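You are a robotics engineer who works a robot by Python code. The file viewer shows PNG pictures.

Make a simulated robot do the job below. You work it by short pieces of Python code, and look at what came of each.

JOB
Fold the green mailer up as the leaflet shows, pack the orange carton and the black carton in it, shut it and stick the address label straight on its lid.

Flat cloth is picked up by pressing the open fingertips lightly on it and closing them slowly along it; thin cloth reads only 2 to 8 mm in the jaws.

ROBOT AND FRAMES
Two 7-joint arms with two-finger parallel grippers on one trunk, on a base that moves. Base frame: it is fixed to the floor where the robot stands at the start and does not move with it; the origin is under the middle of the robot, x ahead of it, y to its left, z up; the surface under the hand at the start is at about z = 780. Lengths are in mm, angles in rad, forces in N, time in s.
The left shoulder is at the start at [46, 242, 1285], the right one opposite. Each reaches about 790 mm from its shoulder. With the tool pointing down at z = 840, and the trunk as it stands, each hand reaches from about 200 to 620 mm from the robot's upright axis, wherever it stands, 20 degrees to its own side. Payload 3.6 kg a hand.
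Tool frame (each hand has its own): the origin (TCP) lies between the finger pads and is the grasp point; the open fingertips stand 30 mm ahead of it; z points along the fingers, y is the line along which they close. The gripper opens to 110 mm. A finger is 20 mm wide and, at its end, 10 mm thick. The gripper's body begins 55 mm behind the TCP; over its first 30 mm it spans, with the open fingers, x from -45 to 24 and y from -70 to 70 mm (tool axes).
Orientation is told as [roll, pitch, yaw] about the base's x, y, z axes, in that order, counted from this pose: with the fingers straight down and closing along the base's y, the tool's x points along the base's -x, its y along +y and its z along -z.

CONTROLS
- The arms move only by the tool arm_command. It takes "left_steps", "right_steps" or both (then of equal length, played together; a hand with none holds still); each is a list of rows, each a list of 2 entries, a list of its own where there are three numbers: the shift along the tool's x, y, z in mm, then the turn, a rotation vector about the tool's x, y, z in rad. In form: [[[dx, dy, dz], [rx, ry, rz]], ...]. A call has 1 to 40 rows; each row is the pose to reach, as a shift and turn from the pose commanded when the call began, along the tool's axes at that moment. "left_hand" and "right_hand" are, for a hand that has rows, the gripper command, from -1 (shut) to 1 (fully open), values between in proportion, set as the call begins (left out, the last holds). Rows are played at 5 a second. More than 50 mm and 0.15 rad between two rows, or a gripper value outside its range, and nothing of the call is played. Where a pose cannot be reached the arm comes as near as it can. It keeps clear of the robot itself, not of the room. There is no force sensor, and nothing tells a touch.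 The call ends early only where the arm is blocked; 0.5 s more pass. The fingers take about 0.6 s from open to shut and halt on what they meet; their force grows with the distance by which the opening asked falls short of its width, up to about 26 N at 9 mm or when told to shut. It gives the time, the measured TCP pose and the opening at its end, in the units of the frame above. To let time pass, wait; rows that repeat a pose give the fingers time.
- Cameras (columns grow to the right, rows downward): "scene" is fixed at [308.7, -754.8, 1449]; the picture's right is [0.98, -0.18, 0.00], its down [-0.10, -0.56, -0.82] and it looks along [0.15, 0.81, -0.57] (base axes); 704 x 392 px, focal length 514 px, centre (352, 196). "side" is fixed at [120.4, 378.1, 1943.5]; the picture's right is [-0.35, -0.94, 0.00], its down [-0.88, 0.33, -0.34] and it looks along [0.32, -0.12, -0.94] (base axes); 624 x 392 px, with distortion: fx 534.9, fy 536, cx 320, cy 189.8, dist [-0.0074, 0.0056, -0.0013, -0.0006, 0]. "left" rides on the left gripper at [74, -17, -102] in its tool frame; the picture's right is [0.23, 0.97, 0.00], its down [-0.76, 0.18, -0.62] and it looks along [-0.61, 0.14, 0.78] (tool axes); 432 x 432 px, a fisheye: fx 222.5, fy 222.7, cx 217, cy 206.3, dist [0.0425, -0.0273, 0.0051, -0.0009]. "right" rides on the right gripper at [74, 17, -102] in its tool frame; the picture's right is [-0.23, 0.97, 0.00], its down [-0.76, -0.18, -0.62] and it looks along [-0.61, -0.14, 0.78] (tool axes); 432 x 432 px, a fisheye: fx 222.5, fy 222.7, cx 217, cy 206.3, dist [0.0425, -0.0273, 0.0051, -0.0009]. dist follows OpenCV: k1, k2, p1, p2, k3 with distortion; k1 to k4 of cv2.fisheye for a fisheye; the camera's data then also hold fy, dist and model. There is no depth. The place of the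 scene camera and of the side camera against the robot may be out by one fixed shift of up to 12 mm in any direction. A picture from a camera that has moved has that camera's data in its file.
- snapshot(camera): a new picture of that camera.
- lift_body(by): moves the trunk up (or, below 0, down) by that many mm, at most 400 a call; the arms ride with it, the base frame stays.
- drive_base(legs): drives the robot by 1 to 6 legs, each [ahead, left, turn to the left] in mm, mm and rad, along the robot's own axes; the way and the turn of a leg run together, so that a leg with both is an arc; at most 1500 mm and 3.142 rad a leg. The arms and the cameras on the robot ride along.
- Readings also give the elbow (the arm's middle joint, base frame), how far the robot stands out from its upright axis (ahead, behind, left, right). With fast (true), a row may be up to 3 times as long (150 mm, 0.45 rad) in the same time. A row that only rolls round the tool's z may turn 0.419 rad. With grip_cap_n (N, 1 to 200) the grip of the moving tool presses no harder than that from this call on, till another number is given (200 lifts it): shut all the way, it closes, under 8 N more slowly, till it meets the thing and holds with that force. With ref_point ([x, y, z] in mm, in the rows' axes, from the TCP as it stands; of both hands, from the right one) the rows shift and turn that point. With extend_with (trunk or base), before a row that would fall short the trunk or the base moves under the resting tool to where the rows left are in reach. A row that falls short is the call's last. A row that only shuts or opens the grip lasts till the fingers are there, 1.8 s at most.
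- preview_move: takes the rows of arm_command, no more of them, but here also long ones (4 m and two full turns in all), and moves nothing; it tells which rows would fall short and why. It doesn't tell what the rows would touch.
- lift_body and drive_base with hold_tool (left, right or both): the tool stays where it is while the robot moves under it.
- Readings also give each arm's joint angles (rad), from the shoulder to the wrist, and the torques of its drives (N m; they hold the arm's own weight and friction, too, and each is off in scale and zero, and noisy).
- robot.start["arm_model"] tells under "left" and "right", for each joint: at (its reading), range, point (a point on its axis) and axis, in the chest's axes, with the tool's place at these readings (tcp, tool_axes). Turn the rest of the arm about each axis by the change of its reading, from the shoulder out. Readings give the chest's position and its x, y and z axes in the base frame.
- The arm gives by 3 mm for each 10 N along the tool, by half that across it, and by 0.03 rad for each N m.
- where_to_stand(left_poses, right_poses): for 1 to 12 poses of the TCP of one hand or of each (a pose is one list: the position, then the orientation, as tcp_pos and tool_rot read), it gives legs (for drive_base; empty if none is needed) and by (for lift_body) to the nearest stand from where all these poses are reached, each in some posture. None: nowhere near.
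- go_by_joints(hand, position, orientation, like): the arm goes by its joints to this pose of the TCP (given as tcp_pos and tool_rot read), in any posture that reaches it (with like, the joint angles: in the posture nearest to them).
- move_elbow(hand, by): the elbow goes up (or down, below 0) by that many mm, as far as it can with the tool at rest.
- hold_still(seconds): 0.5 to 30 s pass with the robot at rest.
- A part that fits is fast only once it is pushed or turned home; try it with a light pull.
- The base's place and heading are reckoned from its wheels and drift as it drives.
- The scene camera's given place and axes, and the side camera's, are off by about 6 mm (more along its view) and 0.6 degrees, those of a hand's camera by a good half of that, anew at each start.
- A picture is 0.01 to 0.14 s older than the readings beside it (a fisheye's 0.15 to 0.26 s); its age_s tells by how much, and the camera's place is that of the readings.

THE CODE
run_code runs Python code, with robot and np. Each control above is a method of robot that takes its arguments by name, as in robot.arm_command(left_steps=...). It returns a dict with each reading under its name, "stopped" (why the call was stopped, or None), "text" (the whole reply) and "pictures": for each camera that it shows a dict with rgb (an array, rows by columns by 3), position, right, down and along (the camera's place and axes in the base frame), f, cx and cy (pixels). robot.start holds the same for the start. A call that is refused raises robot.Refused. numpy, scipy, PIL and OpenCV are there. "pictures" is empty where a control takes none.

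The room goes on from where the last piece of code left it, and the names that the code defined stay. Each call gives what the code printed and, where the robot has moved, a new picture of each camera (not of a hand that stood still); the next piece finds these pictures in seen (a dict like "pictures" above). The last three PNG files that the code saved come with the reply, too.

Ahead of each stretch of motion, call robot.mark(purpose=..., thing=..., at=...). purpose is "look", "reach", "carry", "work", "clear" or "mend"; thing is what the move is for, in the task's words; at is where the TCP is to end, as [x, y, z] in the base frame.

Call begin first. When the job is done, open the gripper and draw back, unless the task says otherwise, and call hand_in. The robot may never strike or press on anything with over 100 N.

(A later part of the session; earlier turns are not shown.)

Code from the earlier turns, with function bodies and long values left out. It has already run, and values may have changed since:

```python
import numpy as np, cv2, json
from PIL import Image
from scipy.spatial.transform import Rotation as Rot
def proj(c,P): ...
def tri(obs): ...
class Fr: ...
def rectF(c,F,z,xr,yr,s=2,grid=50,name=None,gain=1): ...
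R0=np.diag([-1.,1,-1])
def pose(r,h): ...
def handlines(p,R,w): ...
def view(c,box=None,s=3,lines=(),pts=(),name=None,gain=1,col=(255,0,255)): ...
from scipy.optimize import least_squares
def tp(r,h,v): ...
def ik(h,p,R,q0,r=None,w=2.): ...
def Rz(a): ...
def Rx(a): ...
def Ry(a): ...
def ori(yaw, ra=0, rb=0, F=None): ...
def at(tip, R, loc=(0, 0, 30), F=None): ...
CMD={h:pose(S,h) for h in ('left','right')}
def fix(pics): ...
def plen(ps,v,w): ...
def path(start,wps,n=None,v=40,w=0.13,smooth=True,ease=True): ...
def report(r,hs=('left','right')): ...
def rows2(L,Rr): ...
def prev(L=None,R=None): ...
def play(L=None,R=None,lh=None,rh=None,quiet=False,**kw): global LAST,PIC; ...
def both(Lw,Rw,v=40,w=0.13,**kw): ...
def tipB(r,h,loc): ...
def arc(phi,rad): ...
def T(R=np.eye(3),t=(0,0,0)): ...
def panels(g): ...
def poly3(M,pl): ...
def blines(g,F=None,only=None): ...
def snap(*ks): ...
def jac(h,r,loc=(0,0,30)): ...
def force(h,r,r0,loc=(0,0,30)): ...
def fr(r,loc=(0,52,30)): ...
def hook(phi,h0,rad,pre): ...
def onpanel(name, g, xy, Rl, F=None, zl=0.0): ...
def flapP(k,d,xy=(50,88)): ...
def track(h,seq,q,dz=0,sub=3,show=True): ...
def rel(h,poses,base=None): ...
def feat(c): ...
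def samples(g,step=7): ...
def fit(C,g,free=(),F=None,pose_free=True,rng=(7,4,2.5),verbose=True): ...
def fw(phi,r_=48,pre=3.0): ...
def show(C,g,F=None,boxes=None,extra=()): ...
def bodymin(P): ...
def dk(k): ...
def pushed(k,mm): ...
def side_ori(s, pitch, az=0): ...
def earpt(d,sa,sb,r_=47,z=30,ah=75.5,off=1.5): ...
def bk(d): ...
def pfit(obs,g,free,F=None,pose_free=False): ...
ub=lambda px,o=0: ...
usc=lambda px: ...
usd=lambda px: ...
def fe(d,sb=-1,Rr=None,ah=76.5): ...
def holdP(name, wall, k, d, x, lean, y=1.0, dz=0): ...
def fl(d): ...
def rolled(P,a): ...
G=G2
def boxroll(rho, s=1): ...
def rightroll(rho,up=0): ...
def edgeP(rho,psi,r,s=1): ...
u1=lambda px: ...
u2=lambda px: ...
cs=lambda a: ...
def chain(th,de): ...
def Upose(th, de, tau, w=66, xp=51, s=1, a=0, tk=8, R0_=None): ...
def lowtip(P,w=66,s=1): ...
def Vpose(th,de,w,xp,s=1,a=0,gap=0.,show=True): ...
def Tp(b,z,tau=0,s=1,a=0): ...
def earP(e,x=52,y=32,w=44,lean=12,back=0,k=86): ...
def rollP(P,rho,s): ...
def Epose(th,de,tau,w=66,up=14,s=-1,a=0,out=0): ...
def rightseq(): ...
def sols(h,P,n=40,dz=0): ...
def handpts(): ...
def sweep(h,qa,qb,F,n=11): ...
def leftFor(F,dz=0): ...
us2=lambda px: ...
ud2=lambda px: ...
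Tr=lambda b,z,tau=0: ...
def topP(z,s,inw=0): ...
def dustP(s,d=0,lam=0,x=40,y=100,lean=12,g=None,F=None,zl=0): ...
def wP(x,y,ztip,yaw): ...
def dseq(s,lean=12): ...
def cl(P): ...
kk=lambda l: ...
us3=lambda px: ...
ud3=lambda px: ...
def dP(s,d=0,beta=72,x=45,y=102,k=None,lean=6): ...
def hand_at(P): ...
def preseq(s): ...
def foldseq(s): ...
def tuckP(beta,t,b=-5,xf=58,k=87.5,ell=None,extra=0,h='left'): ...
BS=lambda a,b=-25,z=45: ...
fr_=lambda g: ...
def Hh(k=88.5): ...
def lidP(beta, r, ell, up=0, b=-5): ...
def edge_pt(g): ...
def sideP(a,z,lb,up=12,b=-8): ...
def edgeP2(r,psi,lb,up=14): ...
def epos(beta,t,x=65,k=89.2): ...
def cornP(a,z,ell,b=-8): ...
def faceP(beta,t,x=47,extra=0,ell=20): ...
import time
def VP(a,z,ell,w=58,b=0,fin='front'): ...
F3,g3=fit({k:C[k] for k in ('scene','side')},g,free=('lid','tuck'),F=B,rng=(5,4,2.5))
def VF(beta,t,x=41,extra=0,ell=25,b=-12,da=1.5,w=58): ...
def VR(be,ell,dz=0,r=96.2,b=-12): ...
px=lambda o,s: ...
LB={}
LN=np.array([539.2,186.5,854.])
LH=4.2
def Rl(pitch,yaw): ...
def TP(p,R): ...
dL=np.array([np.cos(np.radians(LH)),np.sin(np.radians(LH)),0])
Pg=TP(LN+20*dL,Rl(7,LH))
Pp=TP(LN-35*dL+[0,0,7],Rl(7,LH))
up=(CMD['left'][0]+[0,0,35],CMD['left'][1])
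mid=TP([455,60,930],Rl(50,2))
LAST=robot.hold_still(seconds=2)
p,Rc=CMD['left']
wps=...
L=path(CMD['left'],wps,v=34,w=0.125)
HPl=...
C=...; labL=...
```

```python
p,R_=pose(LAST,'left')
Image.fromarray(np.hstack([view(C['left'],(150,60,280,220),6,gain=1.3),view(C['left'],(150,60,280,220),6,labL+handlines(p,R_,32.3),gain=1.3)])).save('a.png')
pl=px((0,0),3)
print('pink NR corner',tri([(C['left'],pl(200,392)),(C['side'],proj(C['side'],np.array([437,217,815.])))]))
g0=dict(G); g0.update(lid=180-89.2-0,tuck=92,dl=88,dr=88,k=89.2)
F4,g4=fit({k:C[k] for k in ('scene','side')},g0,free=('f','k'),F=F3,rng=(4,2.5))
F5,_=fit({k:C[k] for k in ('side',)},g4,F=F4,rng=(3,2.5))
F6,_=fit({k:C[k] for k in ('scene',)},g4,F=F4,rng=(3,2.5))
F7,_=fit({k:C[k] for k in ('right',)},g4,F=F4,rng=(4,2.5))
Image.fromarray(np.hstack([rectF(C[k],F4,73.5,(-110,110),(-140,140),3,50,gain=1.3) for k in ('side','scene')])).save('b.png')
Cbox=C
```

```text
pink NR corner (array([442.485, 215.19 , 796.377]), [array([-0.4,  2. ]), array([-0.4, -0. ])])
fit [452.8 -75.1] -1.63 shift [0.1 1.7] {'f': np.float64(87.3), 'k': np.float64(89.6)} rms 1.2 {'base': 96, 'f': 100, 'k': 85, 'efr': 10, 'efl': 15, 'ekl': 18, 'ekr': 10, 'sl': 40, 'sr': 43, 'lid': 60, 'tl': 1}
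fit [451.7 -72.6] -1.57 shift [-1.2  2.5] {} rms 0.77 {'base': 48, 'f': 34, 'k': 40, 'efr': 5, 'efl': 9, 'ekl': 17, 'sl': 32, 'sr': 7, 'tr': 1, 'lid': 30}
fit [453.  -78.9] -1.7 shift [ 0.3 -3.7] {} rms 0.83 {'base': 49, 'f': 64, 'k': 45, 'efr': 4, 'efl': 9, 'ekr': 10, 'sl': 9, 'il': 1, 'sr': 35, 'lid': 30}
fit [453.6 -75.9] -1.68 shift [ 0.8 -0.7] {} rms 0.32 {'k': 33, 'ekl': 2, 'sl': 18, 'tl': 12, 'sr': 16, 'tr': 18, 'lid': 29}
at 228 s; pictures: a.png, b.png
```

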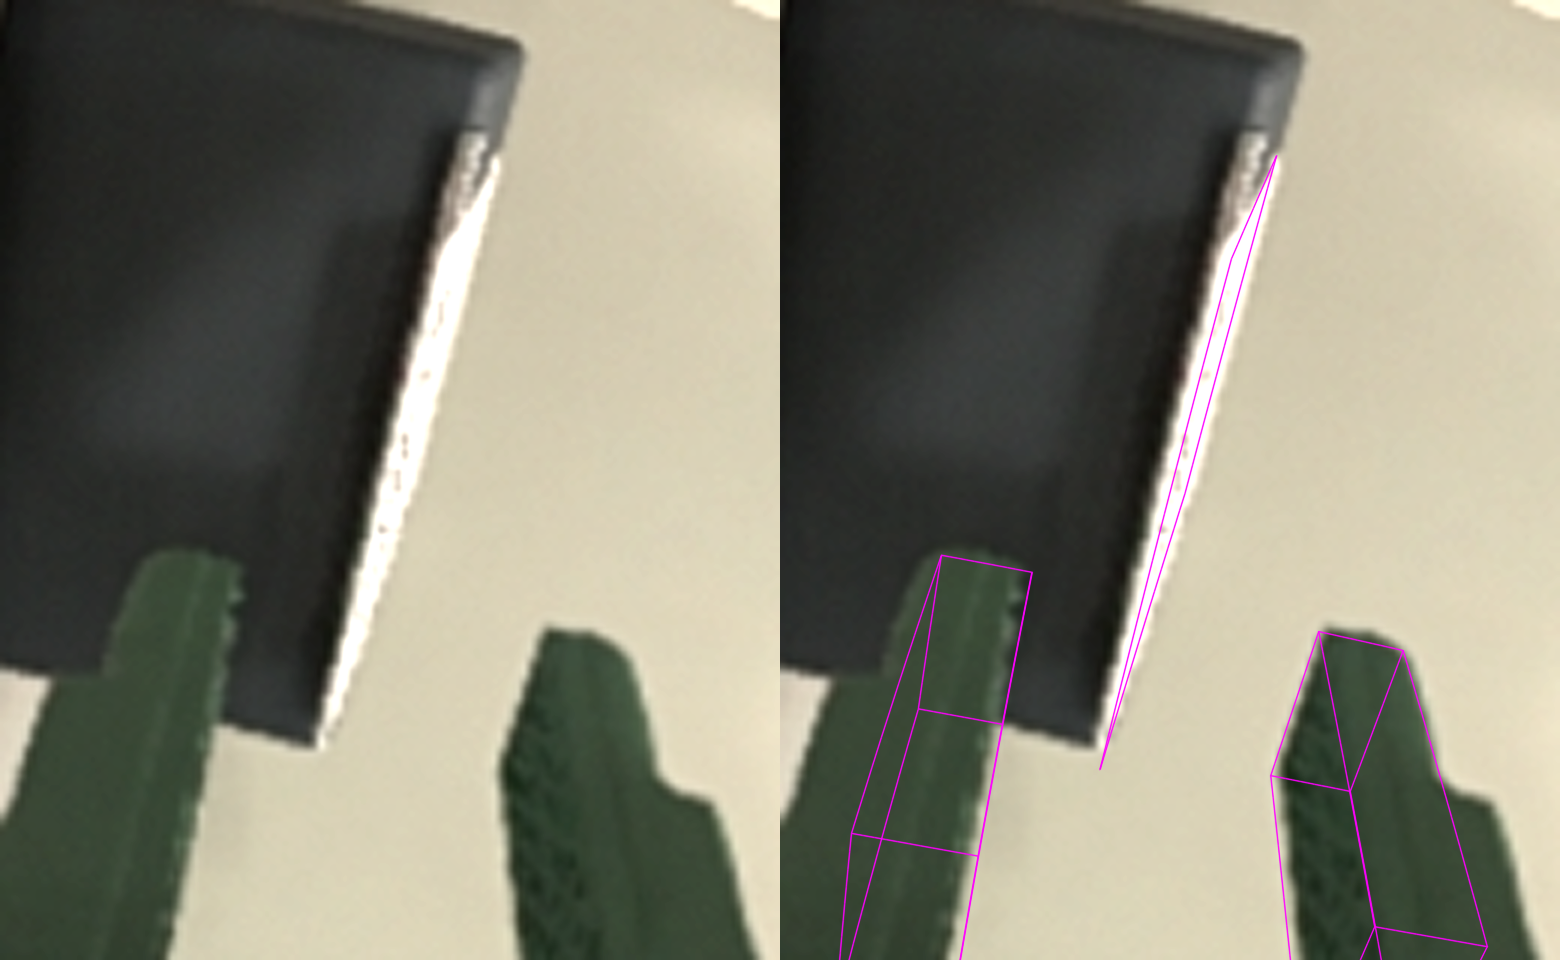

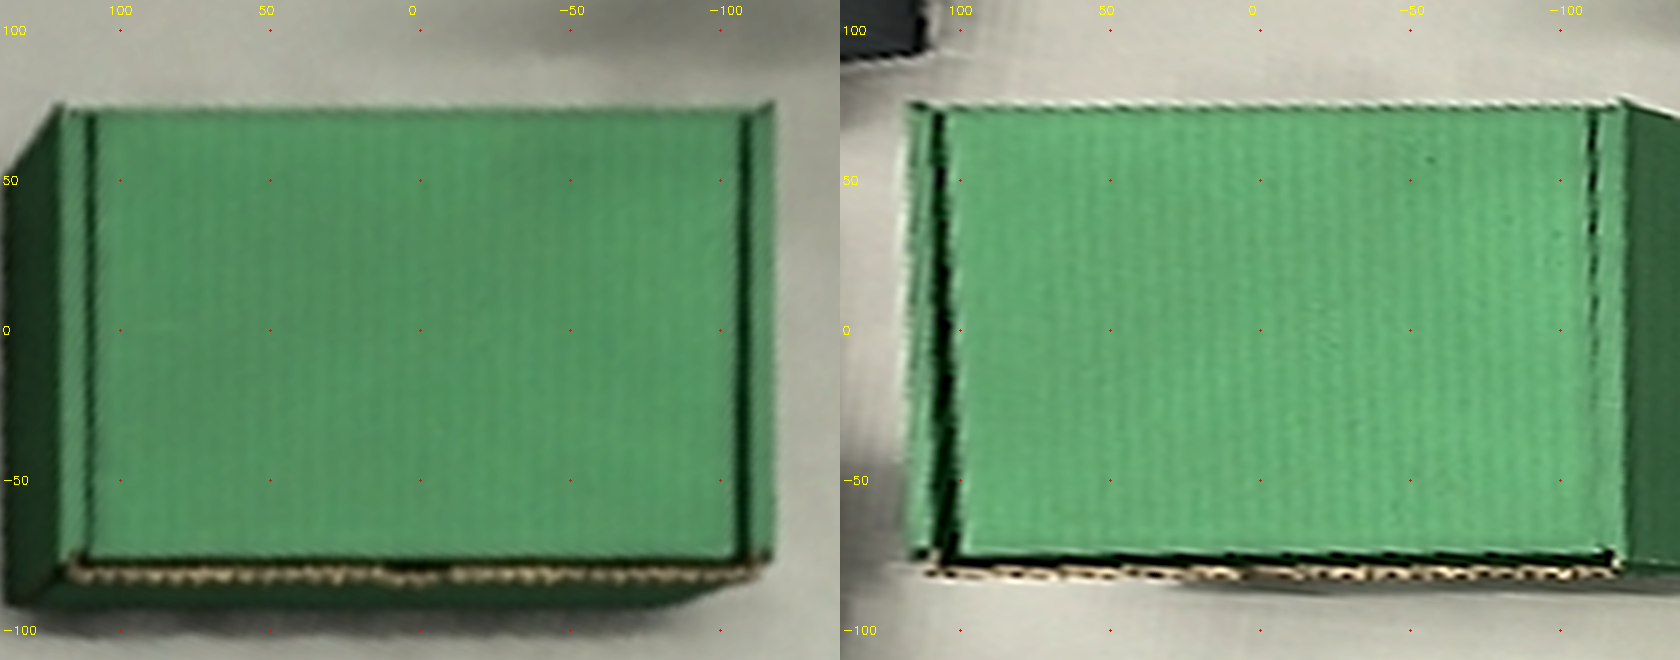

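```python
nL=np.array([-dL[1],dL[0],0])
Pg=TP(LN+21*dL+1.0*nL+[0,0,1.0],Rl(5,LH))
L=path(CMD['left'],[TP(LN-4*dL+1.0*nL+[0,0,3],Rl(5.5,LH)),Pg],v=14)
if prev(L):
    robot.mark(purpose='reach',thing='address label',at=Pg[0].round(0).tolist())
    r=play(L,lh=22); r0=r
    r=play([Pg]*3,lh=0)
    print(force('left',r,r0), tp(r,'left',(0,0,30)))
    time.sleep(0.3); C=snap('scene','side','left','right')
    Image.fromarray(np.hstack([view(C['left'],(130,20,300,220),5,gain=1.1),view(C['side'],(275,90,375,215),8,labL)])).save('a.png')
    Image.fromarray(view(C['right'],(325,45,425,195),7)).save('b.png')
```

```text
preview: every row is in reach
left tcp [531.1 185.1 856.7] tipB [106.4 262.5  74. ] errB [ 0.9 -1.7 -0.9] rerr [-0.005  0.004 -0.002] w 22.3 q [ 0.89  0.46 -1.9   1.31 -0.31 -1.56  1.2 ]
right tcp [ 559.2 -147.8  949.2] tipB [103.8 -61.2 141.8] errB [0.3 1.1 0.2] rerr [ 0.003  0.001 -0.002] w 63.5 q [ 1.44  0.39 -1.79  0.91  2.44 -1.4   0.76]
t 229.9 stopped None chest [26.7, -0.5, 1288.7]
left tcp [532.2 185.  859.9] tipB [107.5 262.4  77.6] errB [ 2.  -1.8  2.3] rerr [-0.001 -0.011 -0.001] w 0.0 q [ 0.89  0.46 -1.9   1.31 -0.32 -1.57  1.2 ]
right tcp [ 558.7 -149.2  948.4] tipB [103.3 -62.7 141. ] errB [-0.2 -0.3 -0.6] rerr [ 0.003  0.001 -0.002] w 63.5 q [ 1.44  0.39 -1.79  0.91  2.44 -1.4   0.76]
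t 230.8 stopped None chest [26.1, -0.7, 1288.8]
(array([-0.4, -0.8, -6.9]), array([ 0.1 ,  0.39, -0.16,  0.07, -0.04,  0.03,  0.16])) [562.035 187.141 857.598]
at 231 s; pictures: scene, left, side, a.png, b.png
```

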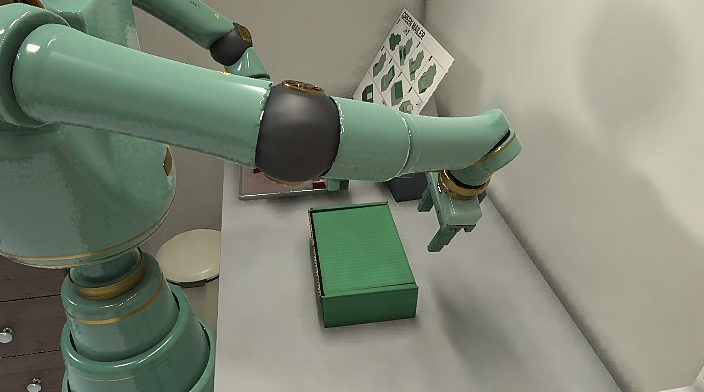

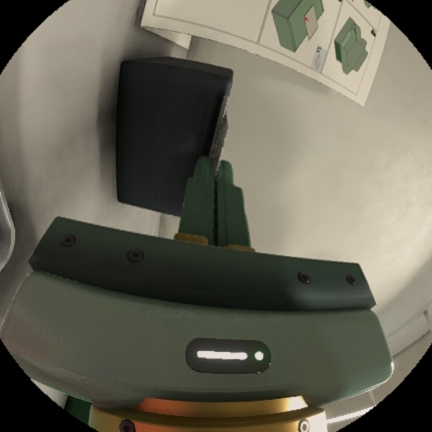

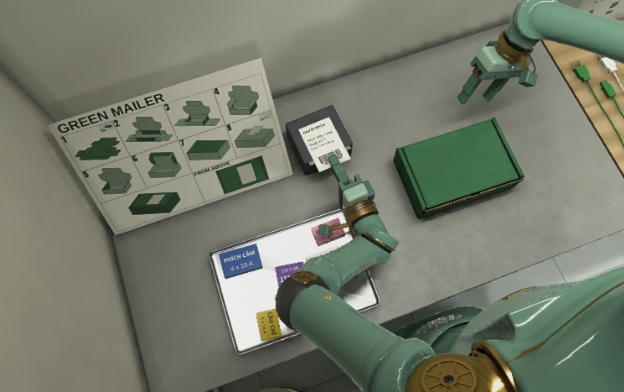

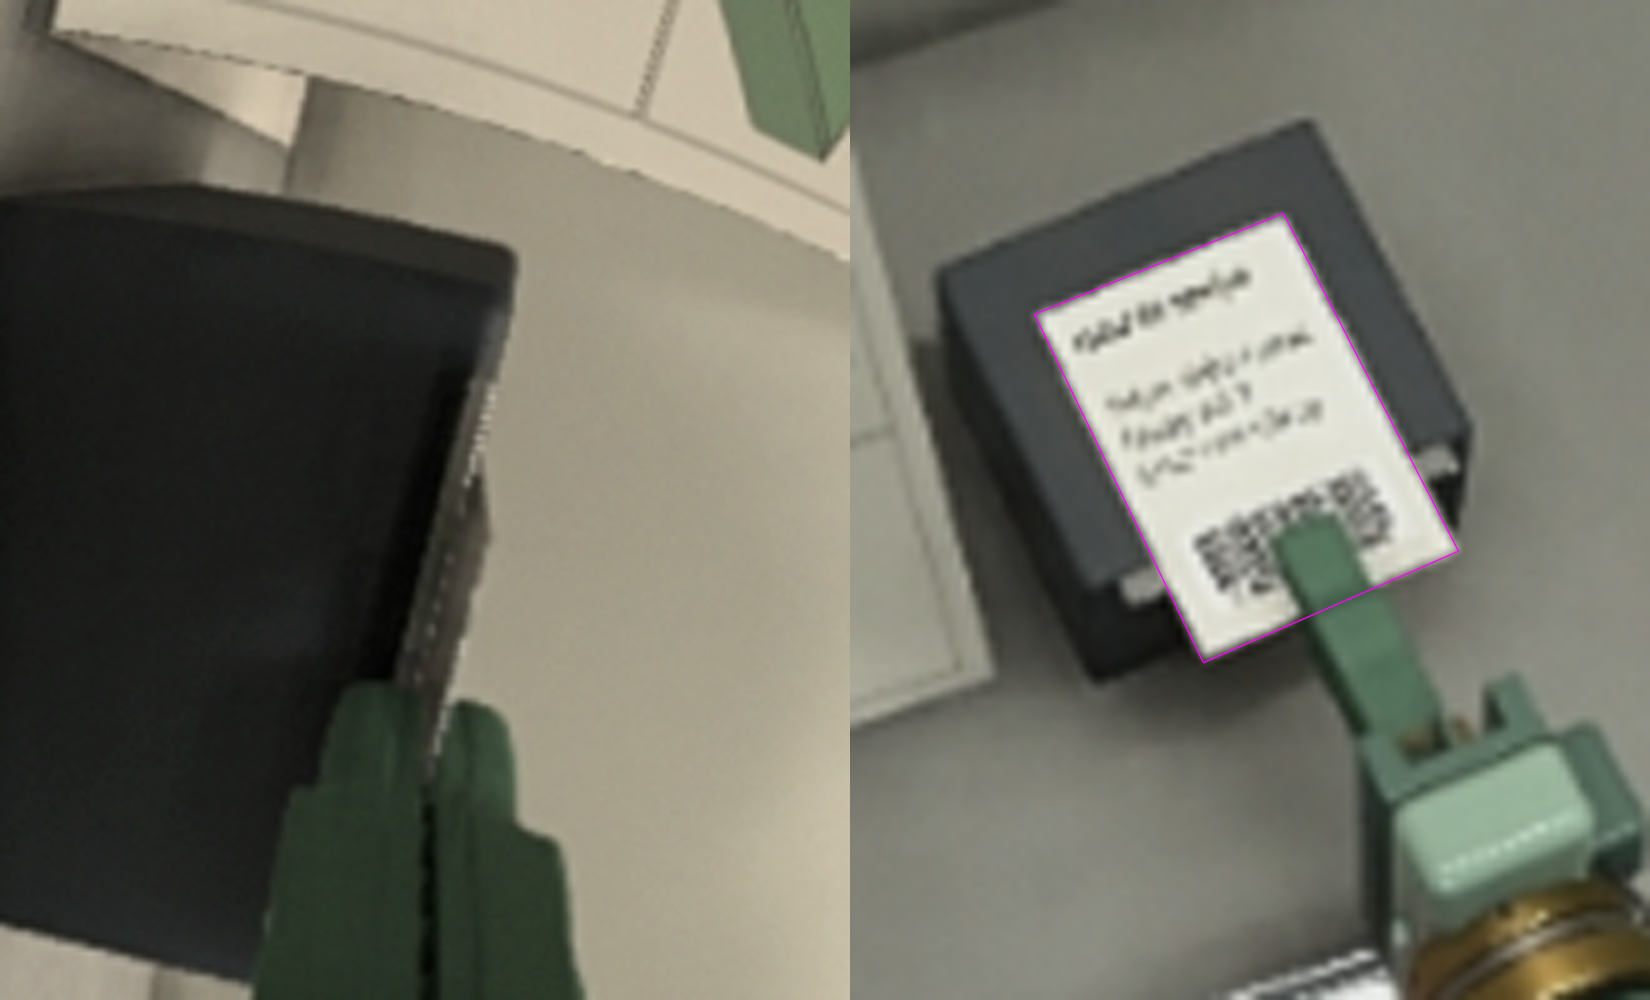

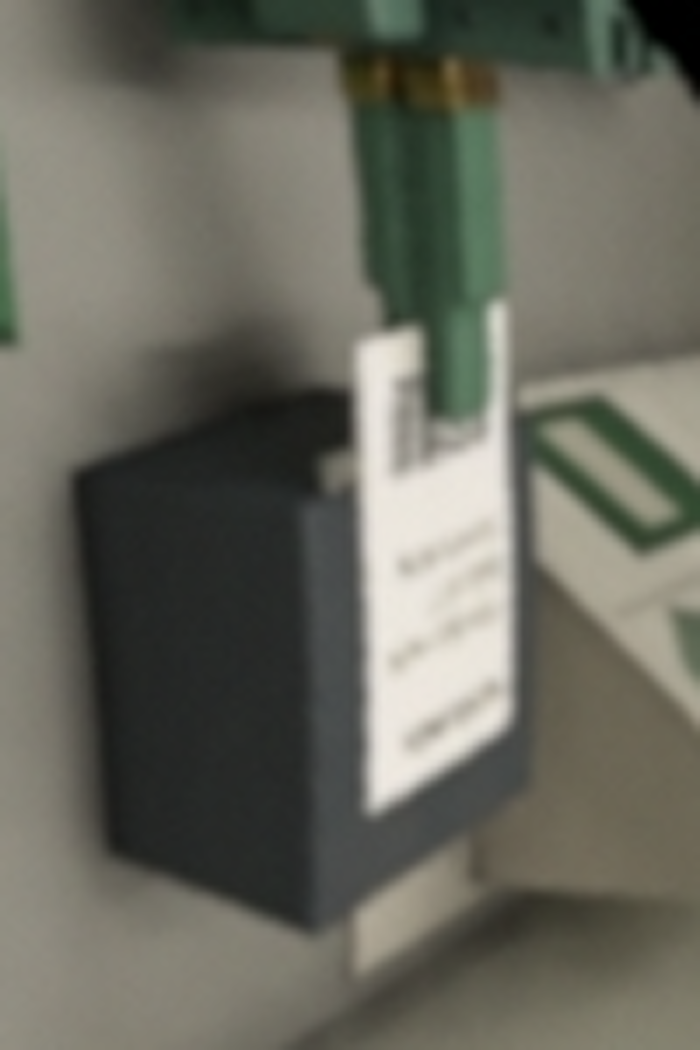

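```python
t0=Pg[0]+Pg[1]@[0,0,30]
L=path(CMD['left'],[TP(t0+[0,0,12],Rl(6,LH)),TP(t0-8*dL+[0,0,27],Rl(8,LH)),TP(t0-30*dL+[0,-6,42],Rl(10,LH-1))],v=12)
if prev(L):
    robot.mark(purpose='carry',thing='address label',at=L[-1][0].round(0).tolist())
    r=play(L)
    print(force('left',r,r0), tp(r,'left',(0,0,30)))
    time.sleep(0.3); C=snap('scene','side','left','right')
    Image.fromarray(np.hstack([view(C['left'],(130,20,300,220),5,gain=1.1),view(C['side'],(275,90,375,215),8)])).save('a.png')
    Image.fromarray(view(C['right'],(325,45,432,195),7)).save('b.png')
```

```text
preview: every row is in reach
left tcp [501.6 177.9 901.3] tipB [ 76.6 254.4 116. ] errB [ 1.  -1.3 -0.9] rerr [-0.002  0.003 -0.002] w 0.0 q [ 0.95  0.6  -1.88  1.66 -0.18 -1.63  1.03]
right tcp [ 559.1 -149.   948.3] tipB [103.7 -62.4 140.9] errB [ 0.2 -0.1 -0.7] rerr [ 0.003  0.001 -0.002] w 63.5 q [ 1.44  0.39 -1.79  0.91  2.44 -1.4   0.76]
t 232.3 stopped None chest [26.5, -0.4, 1288.9]
(array([-1.4, -1.3,  0.6]), array([-0.96,  0.43,  0.6 , -0.21, -0.09,  0.05,  0.08])) [531.085 179.477 895.994]
at 232 s; pictures: scene, left, side, a.png, b.png
```

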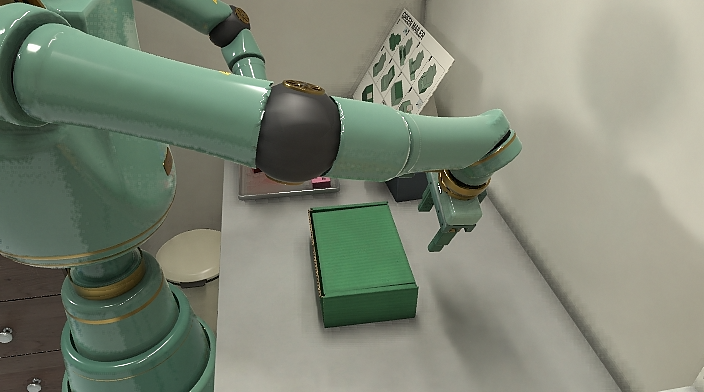

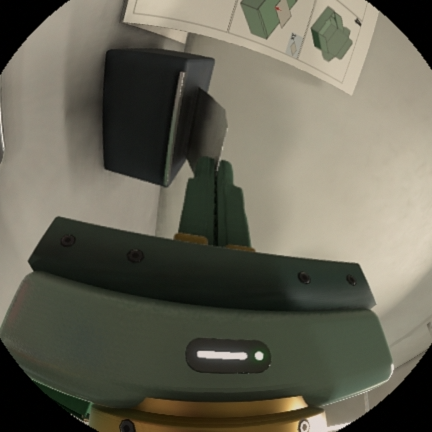

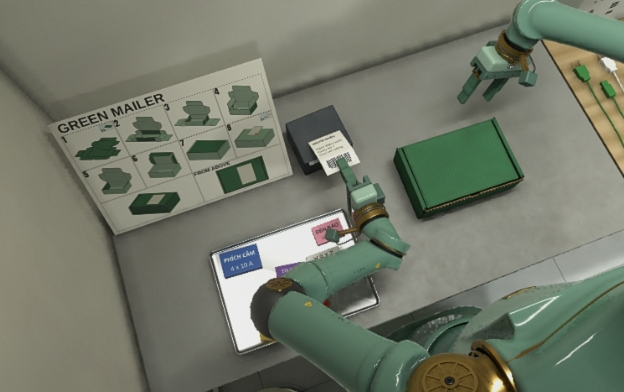

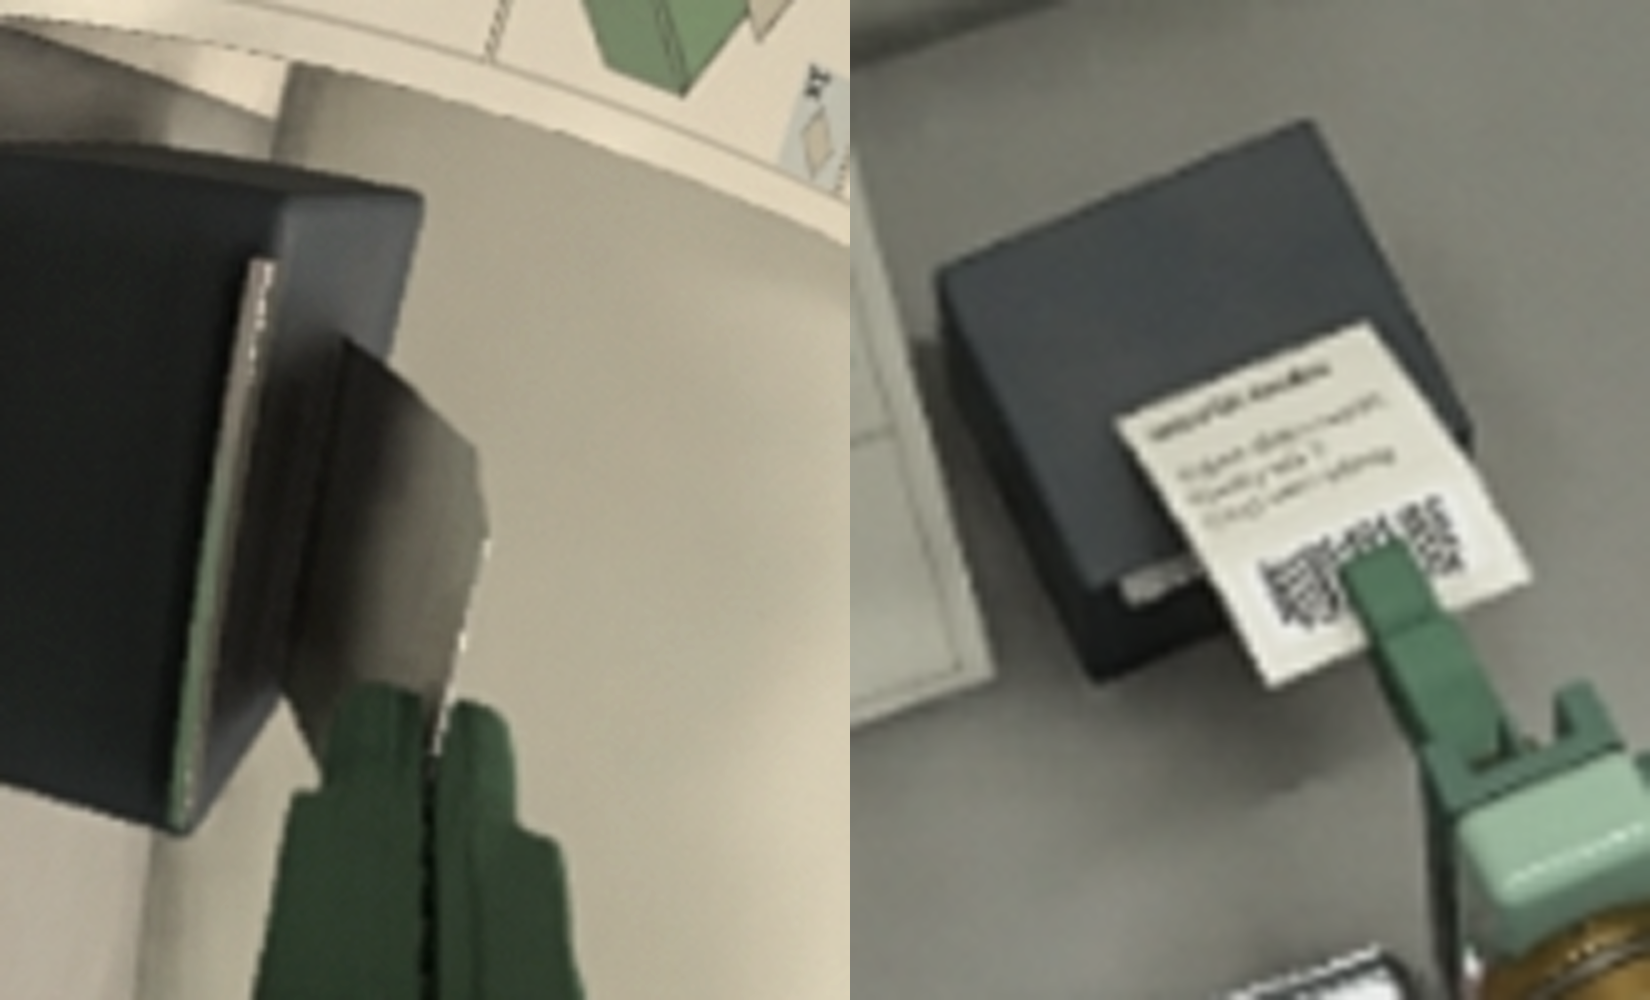

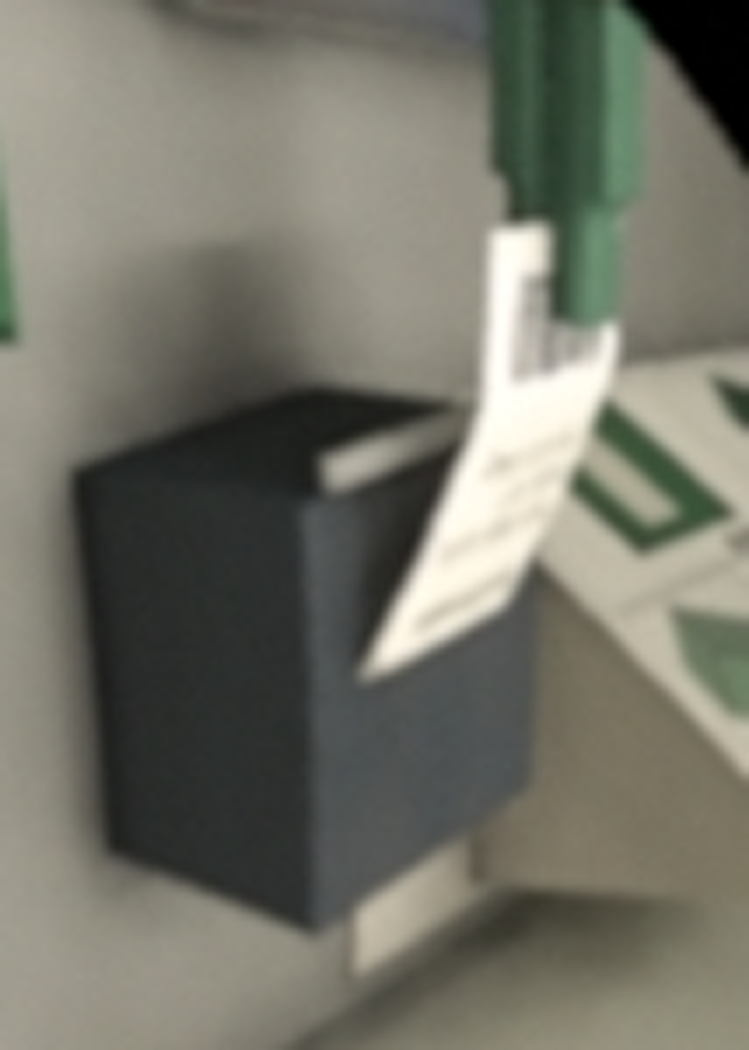

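```python
ps=px((275-850/8,90),8); pr_=px((325,45),7); pl=px((130,20),5)
ob={'NR':[(C['side'],ps(1533,580)),(C['right'],pr_(489,226))],'FR':[(C['side'],ps(1367,320)),(C['right'],pr_(359,684))],
    'FL':[(C['side'],ps(1111,418)),(C['left'],pl(344,334))],'NL':[(C['side'],ps(1268,690)),(C['left'],pl(433,762))],
    'H1L':[(C['side'],ps(1208,577)),(C['left'],pl(489,537))],'H2L':[(C['side'],ps(1158,487)),(C['left'],pl(476,447))],'H1R':[(C['side'],ps(1475,466)),(C['right'],pr_(480,405))]}
p,R_=pose(LAST,'left')
for k,o in ob.items():
    X,e=tri(o); print(k,X.round(1),(R_.T@(X-p)).round(1),e)
def labpts(p,R,th1,th2,y0=0,x0=0,z0=9.,yaw=0,seg=115/3,wd=38.5):
    # label in the left hand: returns 4x2 points (near..far) x (left,right)
    M=R@Rot.from_rotvec([0,np.radians(yaw),0]).as_matrix(); o=p+R@[x0,y0,z0]; P=[o]
    for a in (0,th1,th1+th2): P.append(P[-1]+seg*(M@[0,-np.sin(np.radians(a)),np.cos(np.radians(a))]))
    return np.array([[q+wd*M[:,0],q-wd*M[:,0]] for q in P])
def lablines(X): return [(X[i,0],X[i,1]) for i in range(4)]+[(X[i,j],X[i+1,j]) for i in range(3) for j in (0,1)]
idx={'NL':(0,0),'NR':(0,1),'H1L':(1,0),'H1R':(1,1),'H2L':(2,0),'H2R':(2,1),'FL':(3,0),'FR':(3,1)}
def lfit(ob,p,R_,x0=(20,8,0,0,9,0)):
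    f=lambda x:np.concatenate([proj(c,labpts(p,R_,*x)[idx[k]])-uv for k,o in ob.items() for c,uv in o]+[[x[2]*.3]])
    s=least_squares(f,x0); print(s.x.round(2),np.sqrt(np.mean(s.fun**2)).round(2)); return s.x
xl=lfit(ob,p,R_); X=labpts(p,R_,*xl); print(X.round(1))
Image.fromarray(np.hstack([view(C['left'],(130,20,300,220),5,lablines(X),gain=1.1),view(C['side'],(275,90,375,215),8,lablines(X))])).save('a.png')
```

```text
NR [513.9 141.3 895. ] [-37.2  -4.5  11.2] [array([-0.4, -0.7]), array([-0.5, -1.2])]
FR [618.7 146.3 854.9] [-37.7 -25.4 121.7] [array([-0.2, -0.9]), array([-0.4, -1.3])]
FL [612.4 224.5 856.2] [ 40.6 -24.3 119.3] [array([-0.,  0.]), array([-0. ,  0.1])]
NL [501.  208.6 898.7] [30.7 -2.3  1.4] [array([5.2, 0.5]), array([  6.7, -20.8])]
H1L [541.2 216.3 895.7] [36.3  2.  41.9] [array([ 2.5, -0.3]), array([ 1.9, -7.8])]
H2L [573.8 220.1 888.6] [38.3  0.7 75.4] [array([ 1.7, -0.3]), array([ 1. , -4.7])]
H1R [551.2 142.4 889.8] [-38.1  -2.9  48.9] [array([-0.2, -0.4]), array([-0.3, -0.7])]
[ -1.16  35.22  -1.26 -13.94   5.14   9.77] 3.48
[[[498.7 201.8 900.3]
  [515.6 126.7 898.1]]

 [[535.5 210.3 893.6]
  [552.4 135.2 891.4]]

 [[572.4 218.7 887.6]
  [589.3 143.7 885.5]]

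 [[599.1 225.5 861. ]
  [616.  150.4 858.8]]]
at 232 s; pictures: a.png
```

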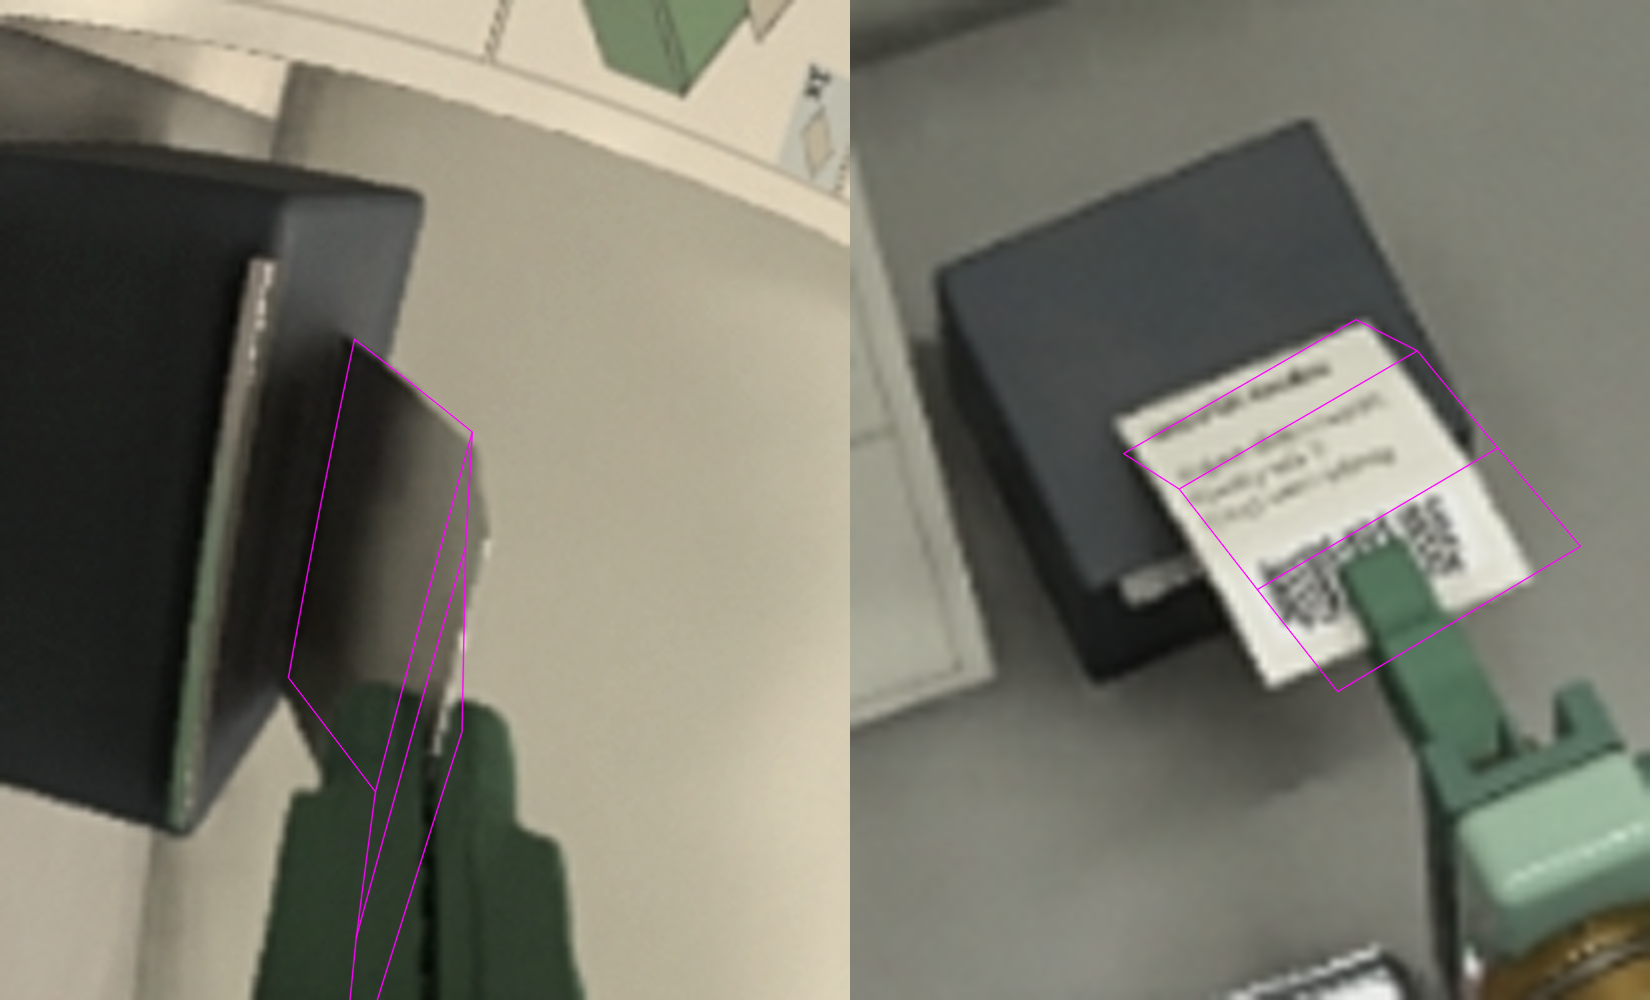

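```python
ob={'NR':[(C['side'],ps(1533,580)),(C['right'],pr_(489,226))],'FR':[(C['side'],ps(1367,320)),(C['right'],pr_(359,684))],
    'FL':[(C['side'],ps(1111,418)),(C['left'],pl(344,334))],'NL':[(C['side'],ps(1268,690)),(C['left'],pl(489,537))],
    'H1L':[(C['left'],pl(476,447))],'H1R':[(C['right'],pr_(480,405))]}
xl=lfit(ob,p,R_); X=labpts(p,R_,*xl); print(X.round(1))
Image.fromarray(np.hstack([view(C['left'],(130,20,300,220),5,lablines(X),gain=1.1),view(C['side'],(275,90,375,215),8,lablines(X))])).save('a.png')
Image.fromarray(np.hstack([view(C['right'],(360,65,432,155),10),view(C['right'],(360,65,432,155),10,lablines(X))])).save('b.png')
```

```text
[ 8.5  17.6  -2.15  1.72 10.97  0.12] 0.73
[[[509.8 218.6 897.2]
  [514.1 141.7 897.3]]

 [[547.4 220.7 890.4]
  [551.7 143.8 890.5]]

 [[583.7 222.7 878.1]
  [588.  145.8 878.2]]

 [[614.5 224.4 855.4]
  [618.8 147.5 855.5]]]
at 232 s; pictures: a.png, b.png
```

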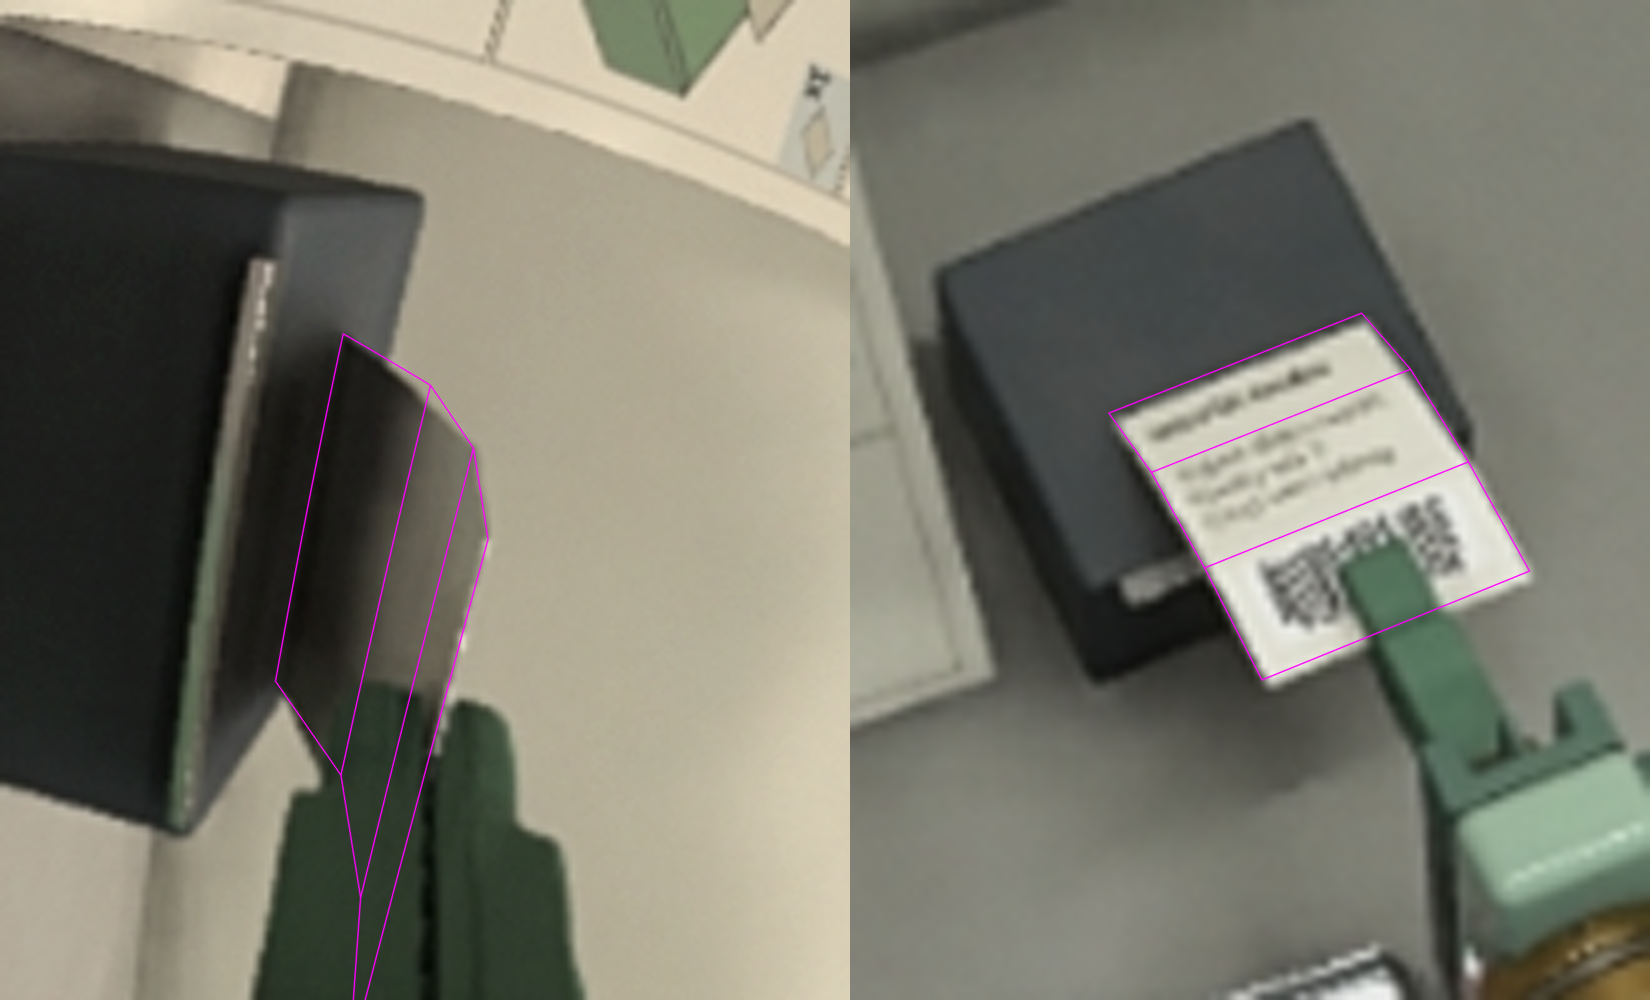

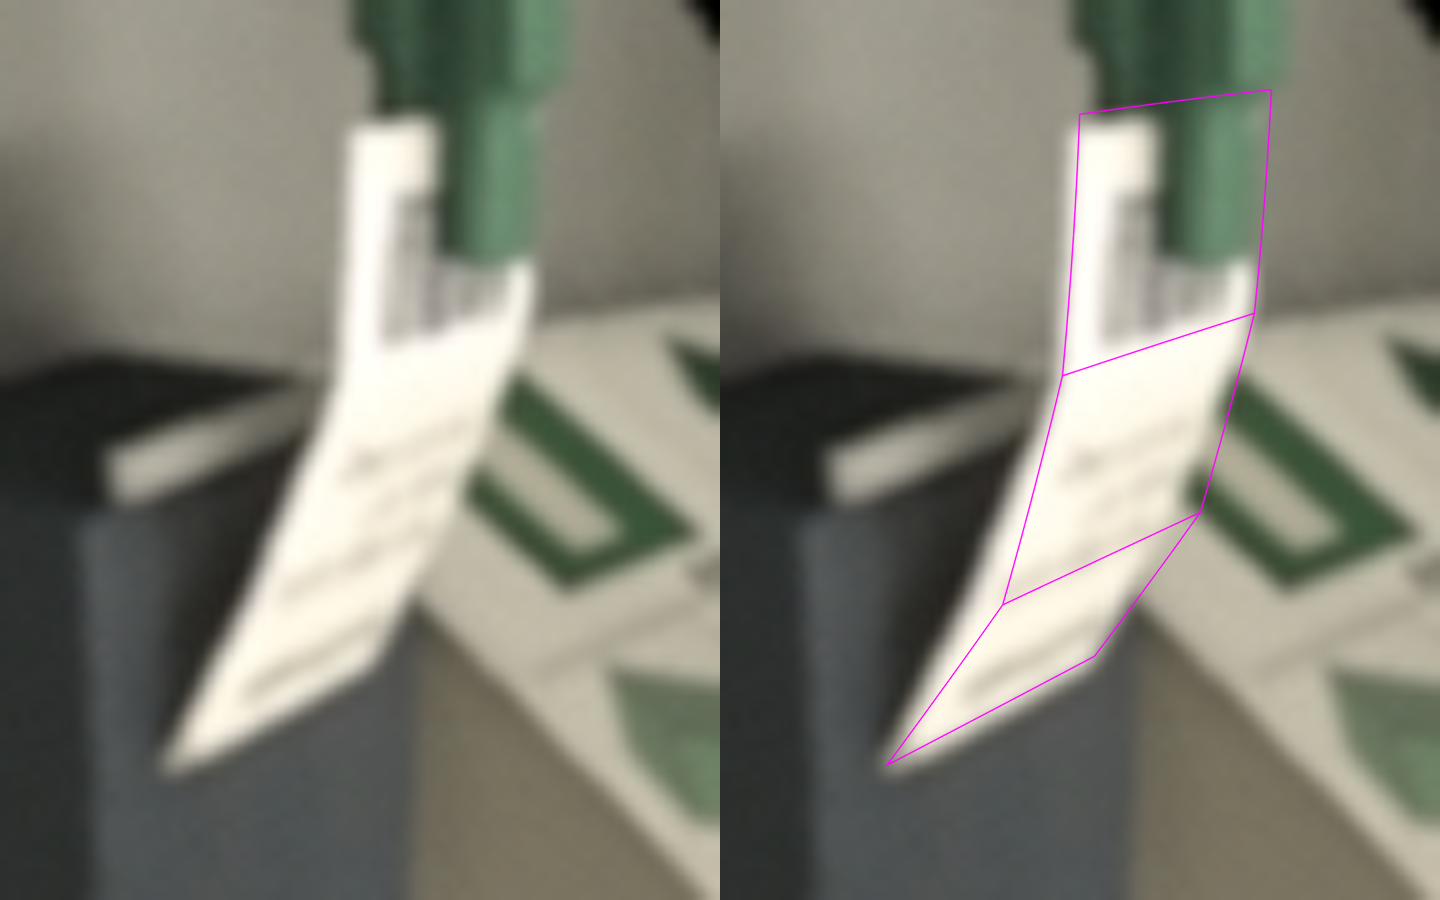

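```python
Hm=cv2.getPerspectiveTransform(np.float32([(527,733),(893,606),(951,789),(597,911)]),np.float32([(76,120),(76,-120),(-76,-120),(-76,120)]))
print(cv2.perspectiveTransform(np.float32([[(694,697),(806,664),(851,799),(742,839)]]),Hm)[0].round(1))
B=Fr(452.8,-74.8,np.radians(-1.63),780.); BH=-1.63
def LP(a,z,b=-20.7,pit=10,dy=0): return TP(B.w([a,b,z]),Rl(pit,BH+dy))
def RP(a,z,b=-19,rb=0): return at([a,b,z],ori(0,0,rb))
Lw=[TP([500,165,922],Rl(10,2.5)),TP([452,95,932],Rl(10,1)),LP(-24,148,45),LP(-26,138)]
L=path(CMD['left'],Lw,v=30)
R=[CMD['right']]*2+path(CMD['right'],[at([72,-40,150],ori(1.5,11,5)),RP(48,142)],n=len(L)-2)
print(len(L))
if prev(L,R):
    robot.mark(purpose='carry',thing='address label',at=LP(-33.4,88.5)[0].round(0).tolist())
    r=play(L,R,rh=40)
    time.sleep(0.4); C=snap('scene','side','left','right')
    p,R_=pose(LAST,'left'); X=labpts(p,R_,15,5,-1,1.7,10,0.1)
    tg=[B.w([1.7+sa*57.5,-19+sb*38.5,73]) for sa,sb in ((-1,1),(-1,-1),(1,-1),(1,1))]; tgL=[(tg[i],tg[(i+1)%4]) for i in range(4)]
    Image.fromarray(np.hstack([view(C['scene'],(290,170,440,320),6,lablines(X)),view(C['side'],(390,100,540,250),6,lablines(X))])).save('a.png')
    Image.fromarray(np.hstack([view(C['left'],(80,0,300,240),4,lablines(X)),view(C['right'],(90,0,330,240),4,lablines(X))])).save('b.png')
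```

```text
[[ 60.   14.8]
 [ 55.8 -57.7]
 [-57.1 -57.4]
 [-59.   16.7]]
12
preview: every row is in reach
left tcp [397.8 -93.8 923. ] tipB [-24.9 -20.7 137.7] errB [ 1.1  0.1 -0.2] rerr [-0.008  0.002 -0.002] w 0.0 q [ 0.7  -0.07 -1.77  1.41 -0.09 -1.98  0.86]
right tcp [500.6 -95.3 951.1] tipB [ 48.5 -19.1 141.1] errB [ 0.4 -0.1 -0.9] rerr [ 0.    -0.003  0.   ] w 39.6 q [ 1.67  0.27 -2.11  1.39  2.05 -1.24  1.44]
t 235.2 stopped None chest [26.7, -0.5, 1289.1]
at 235 s; pictures: scene, right, left, side, a.png, b.png
```

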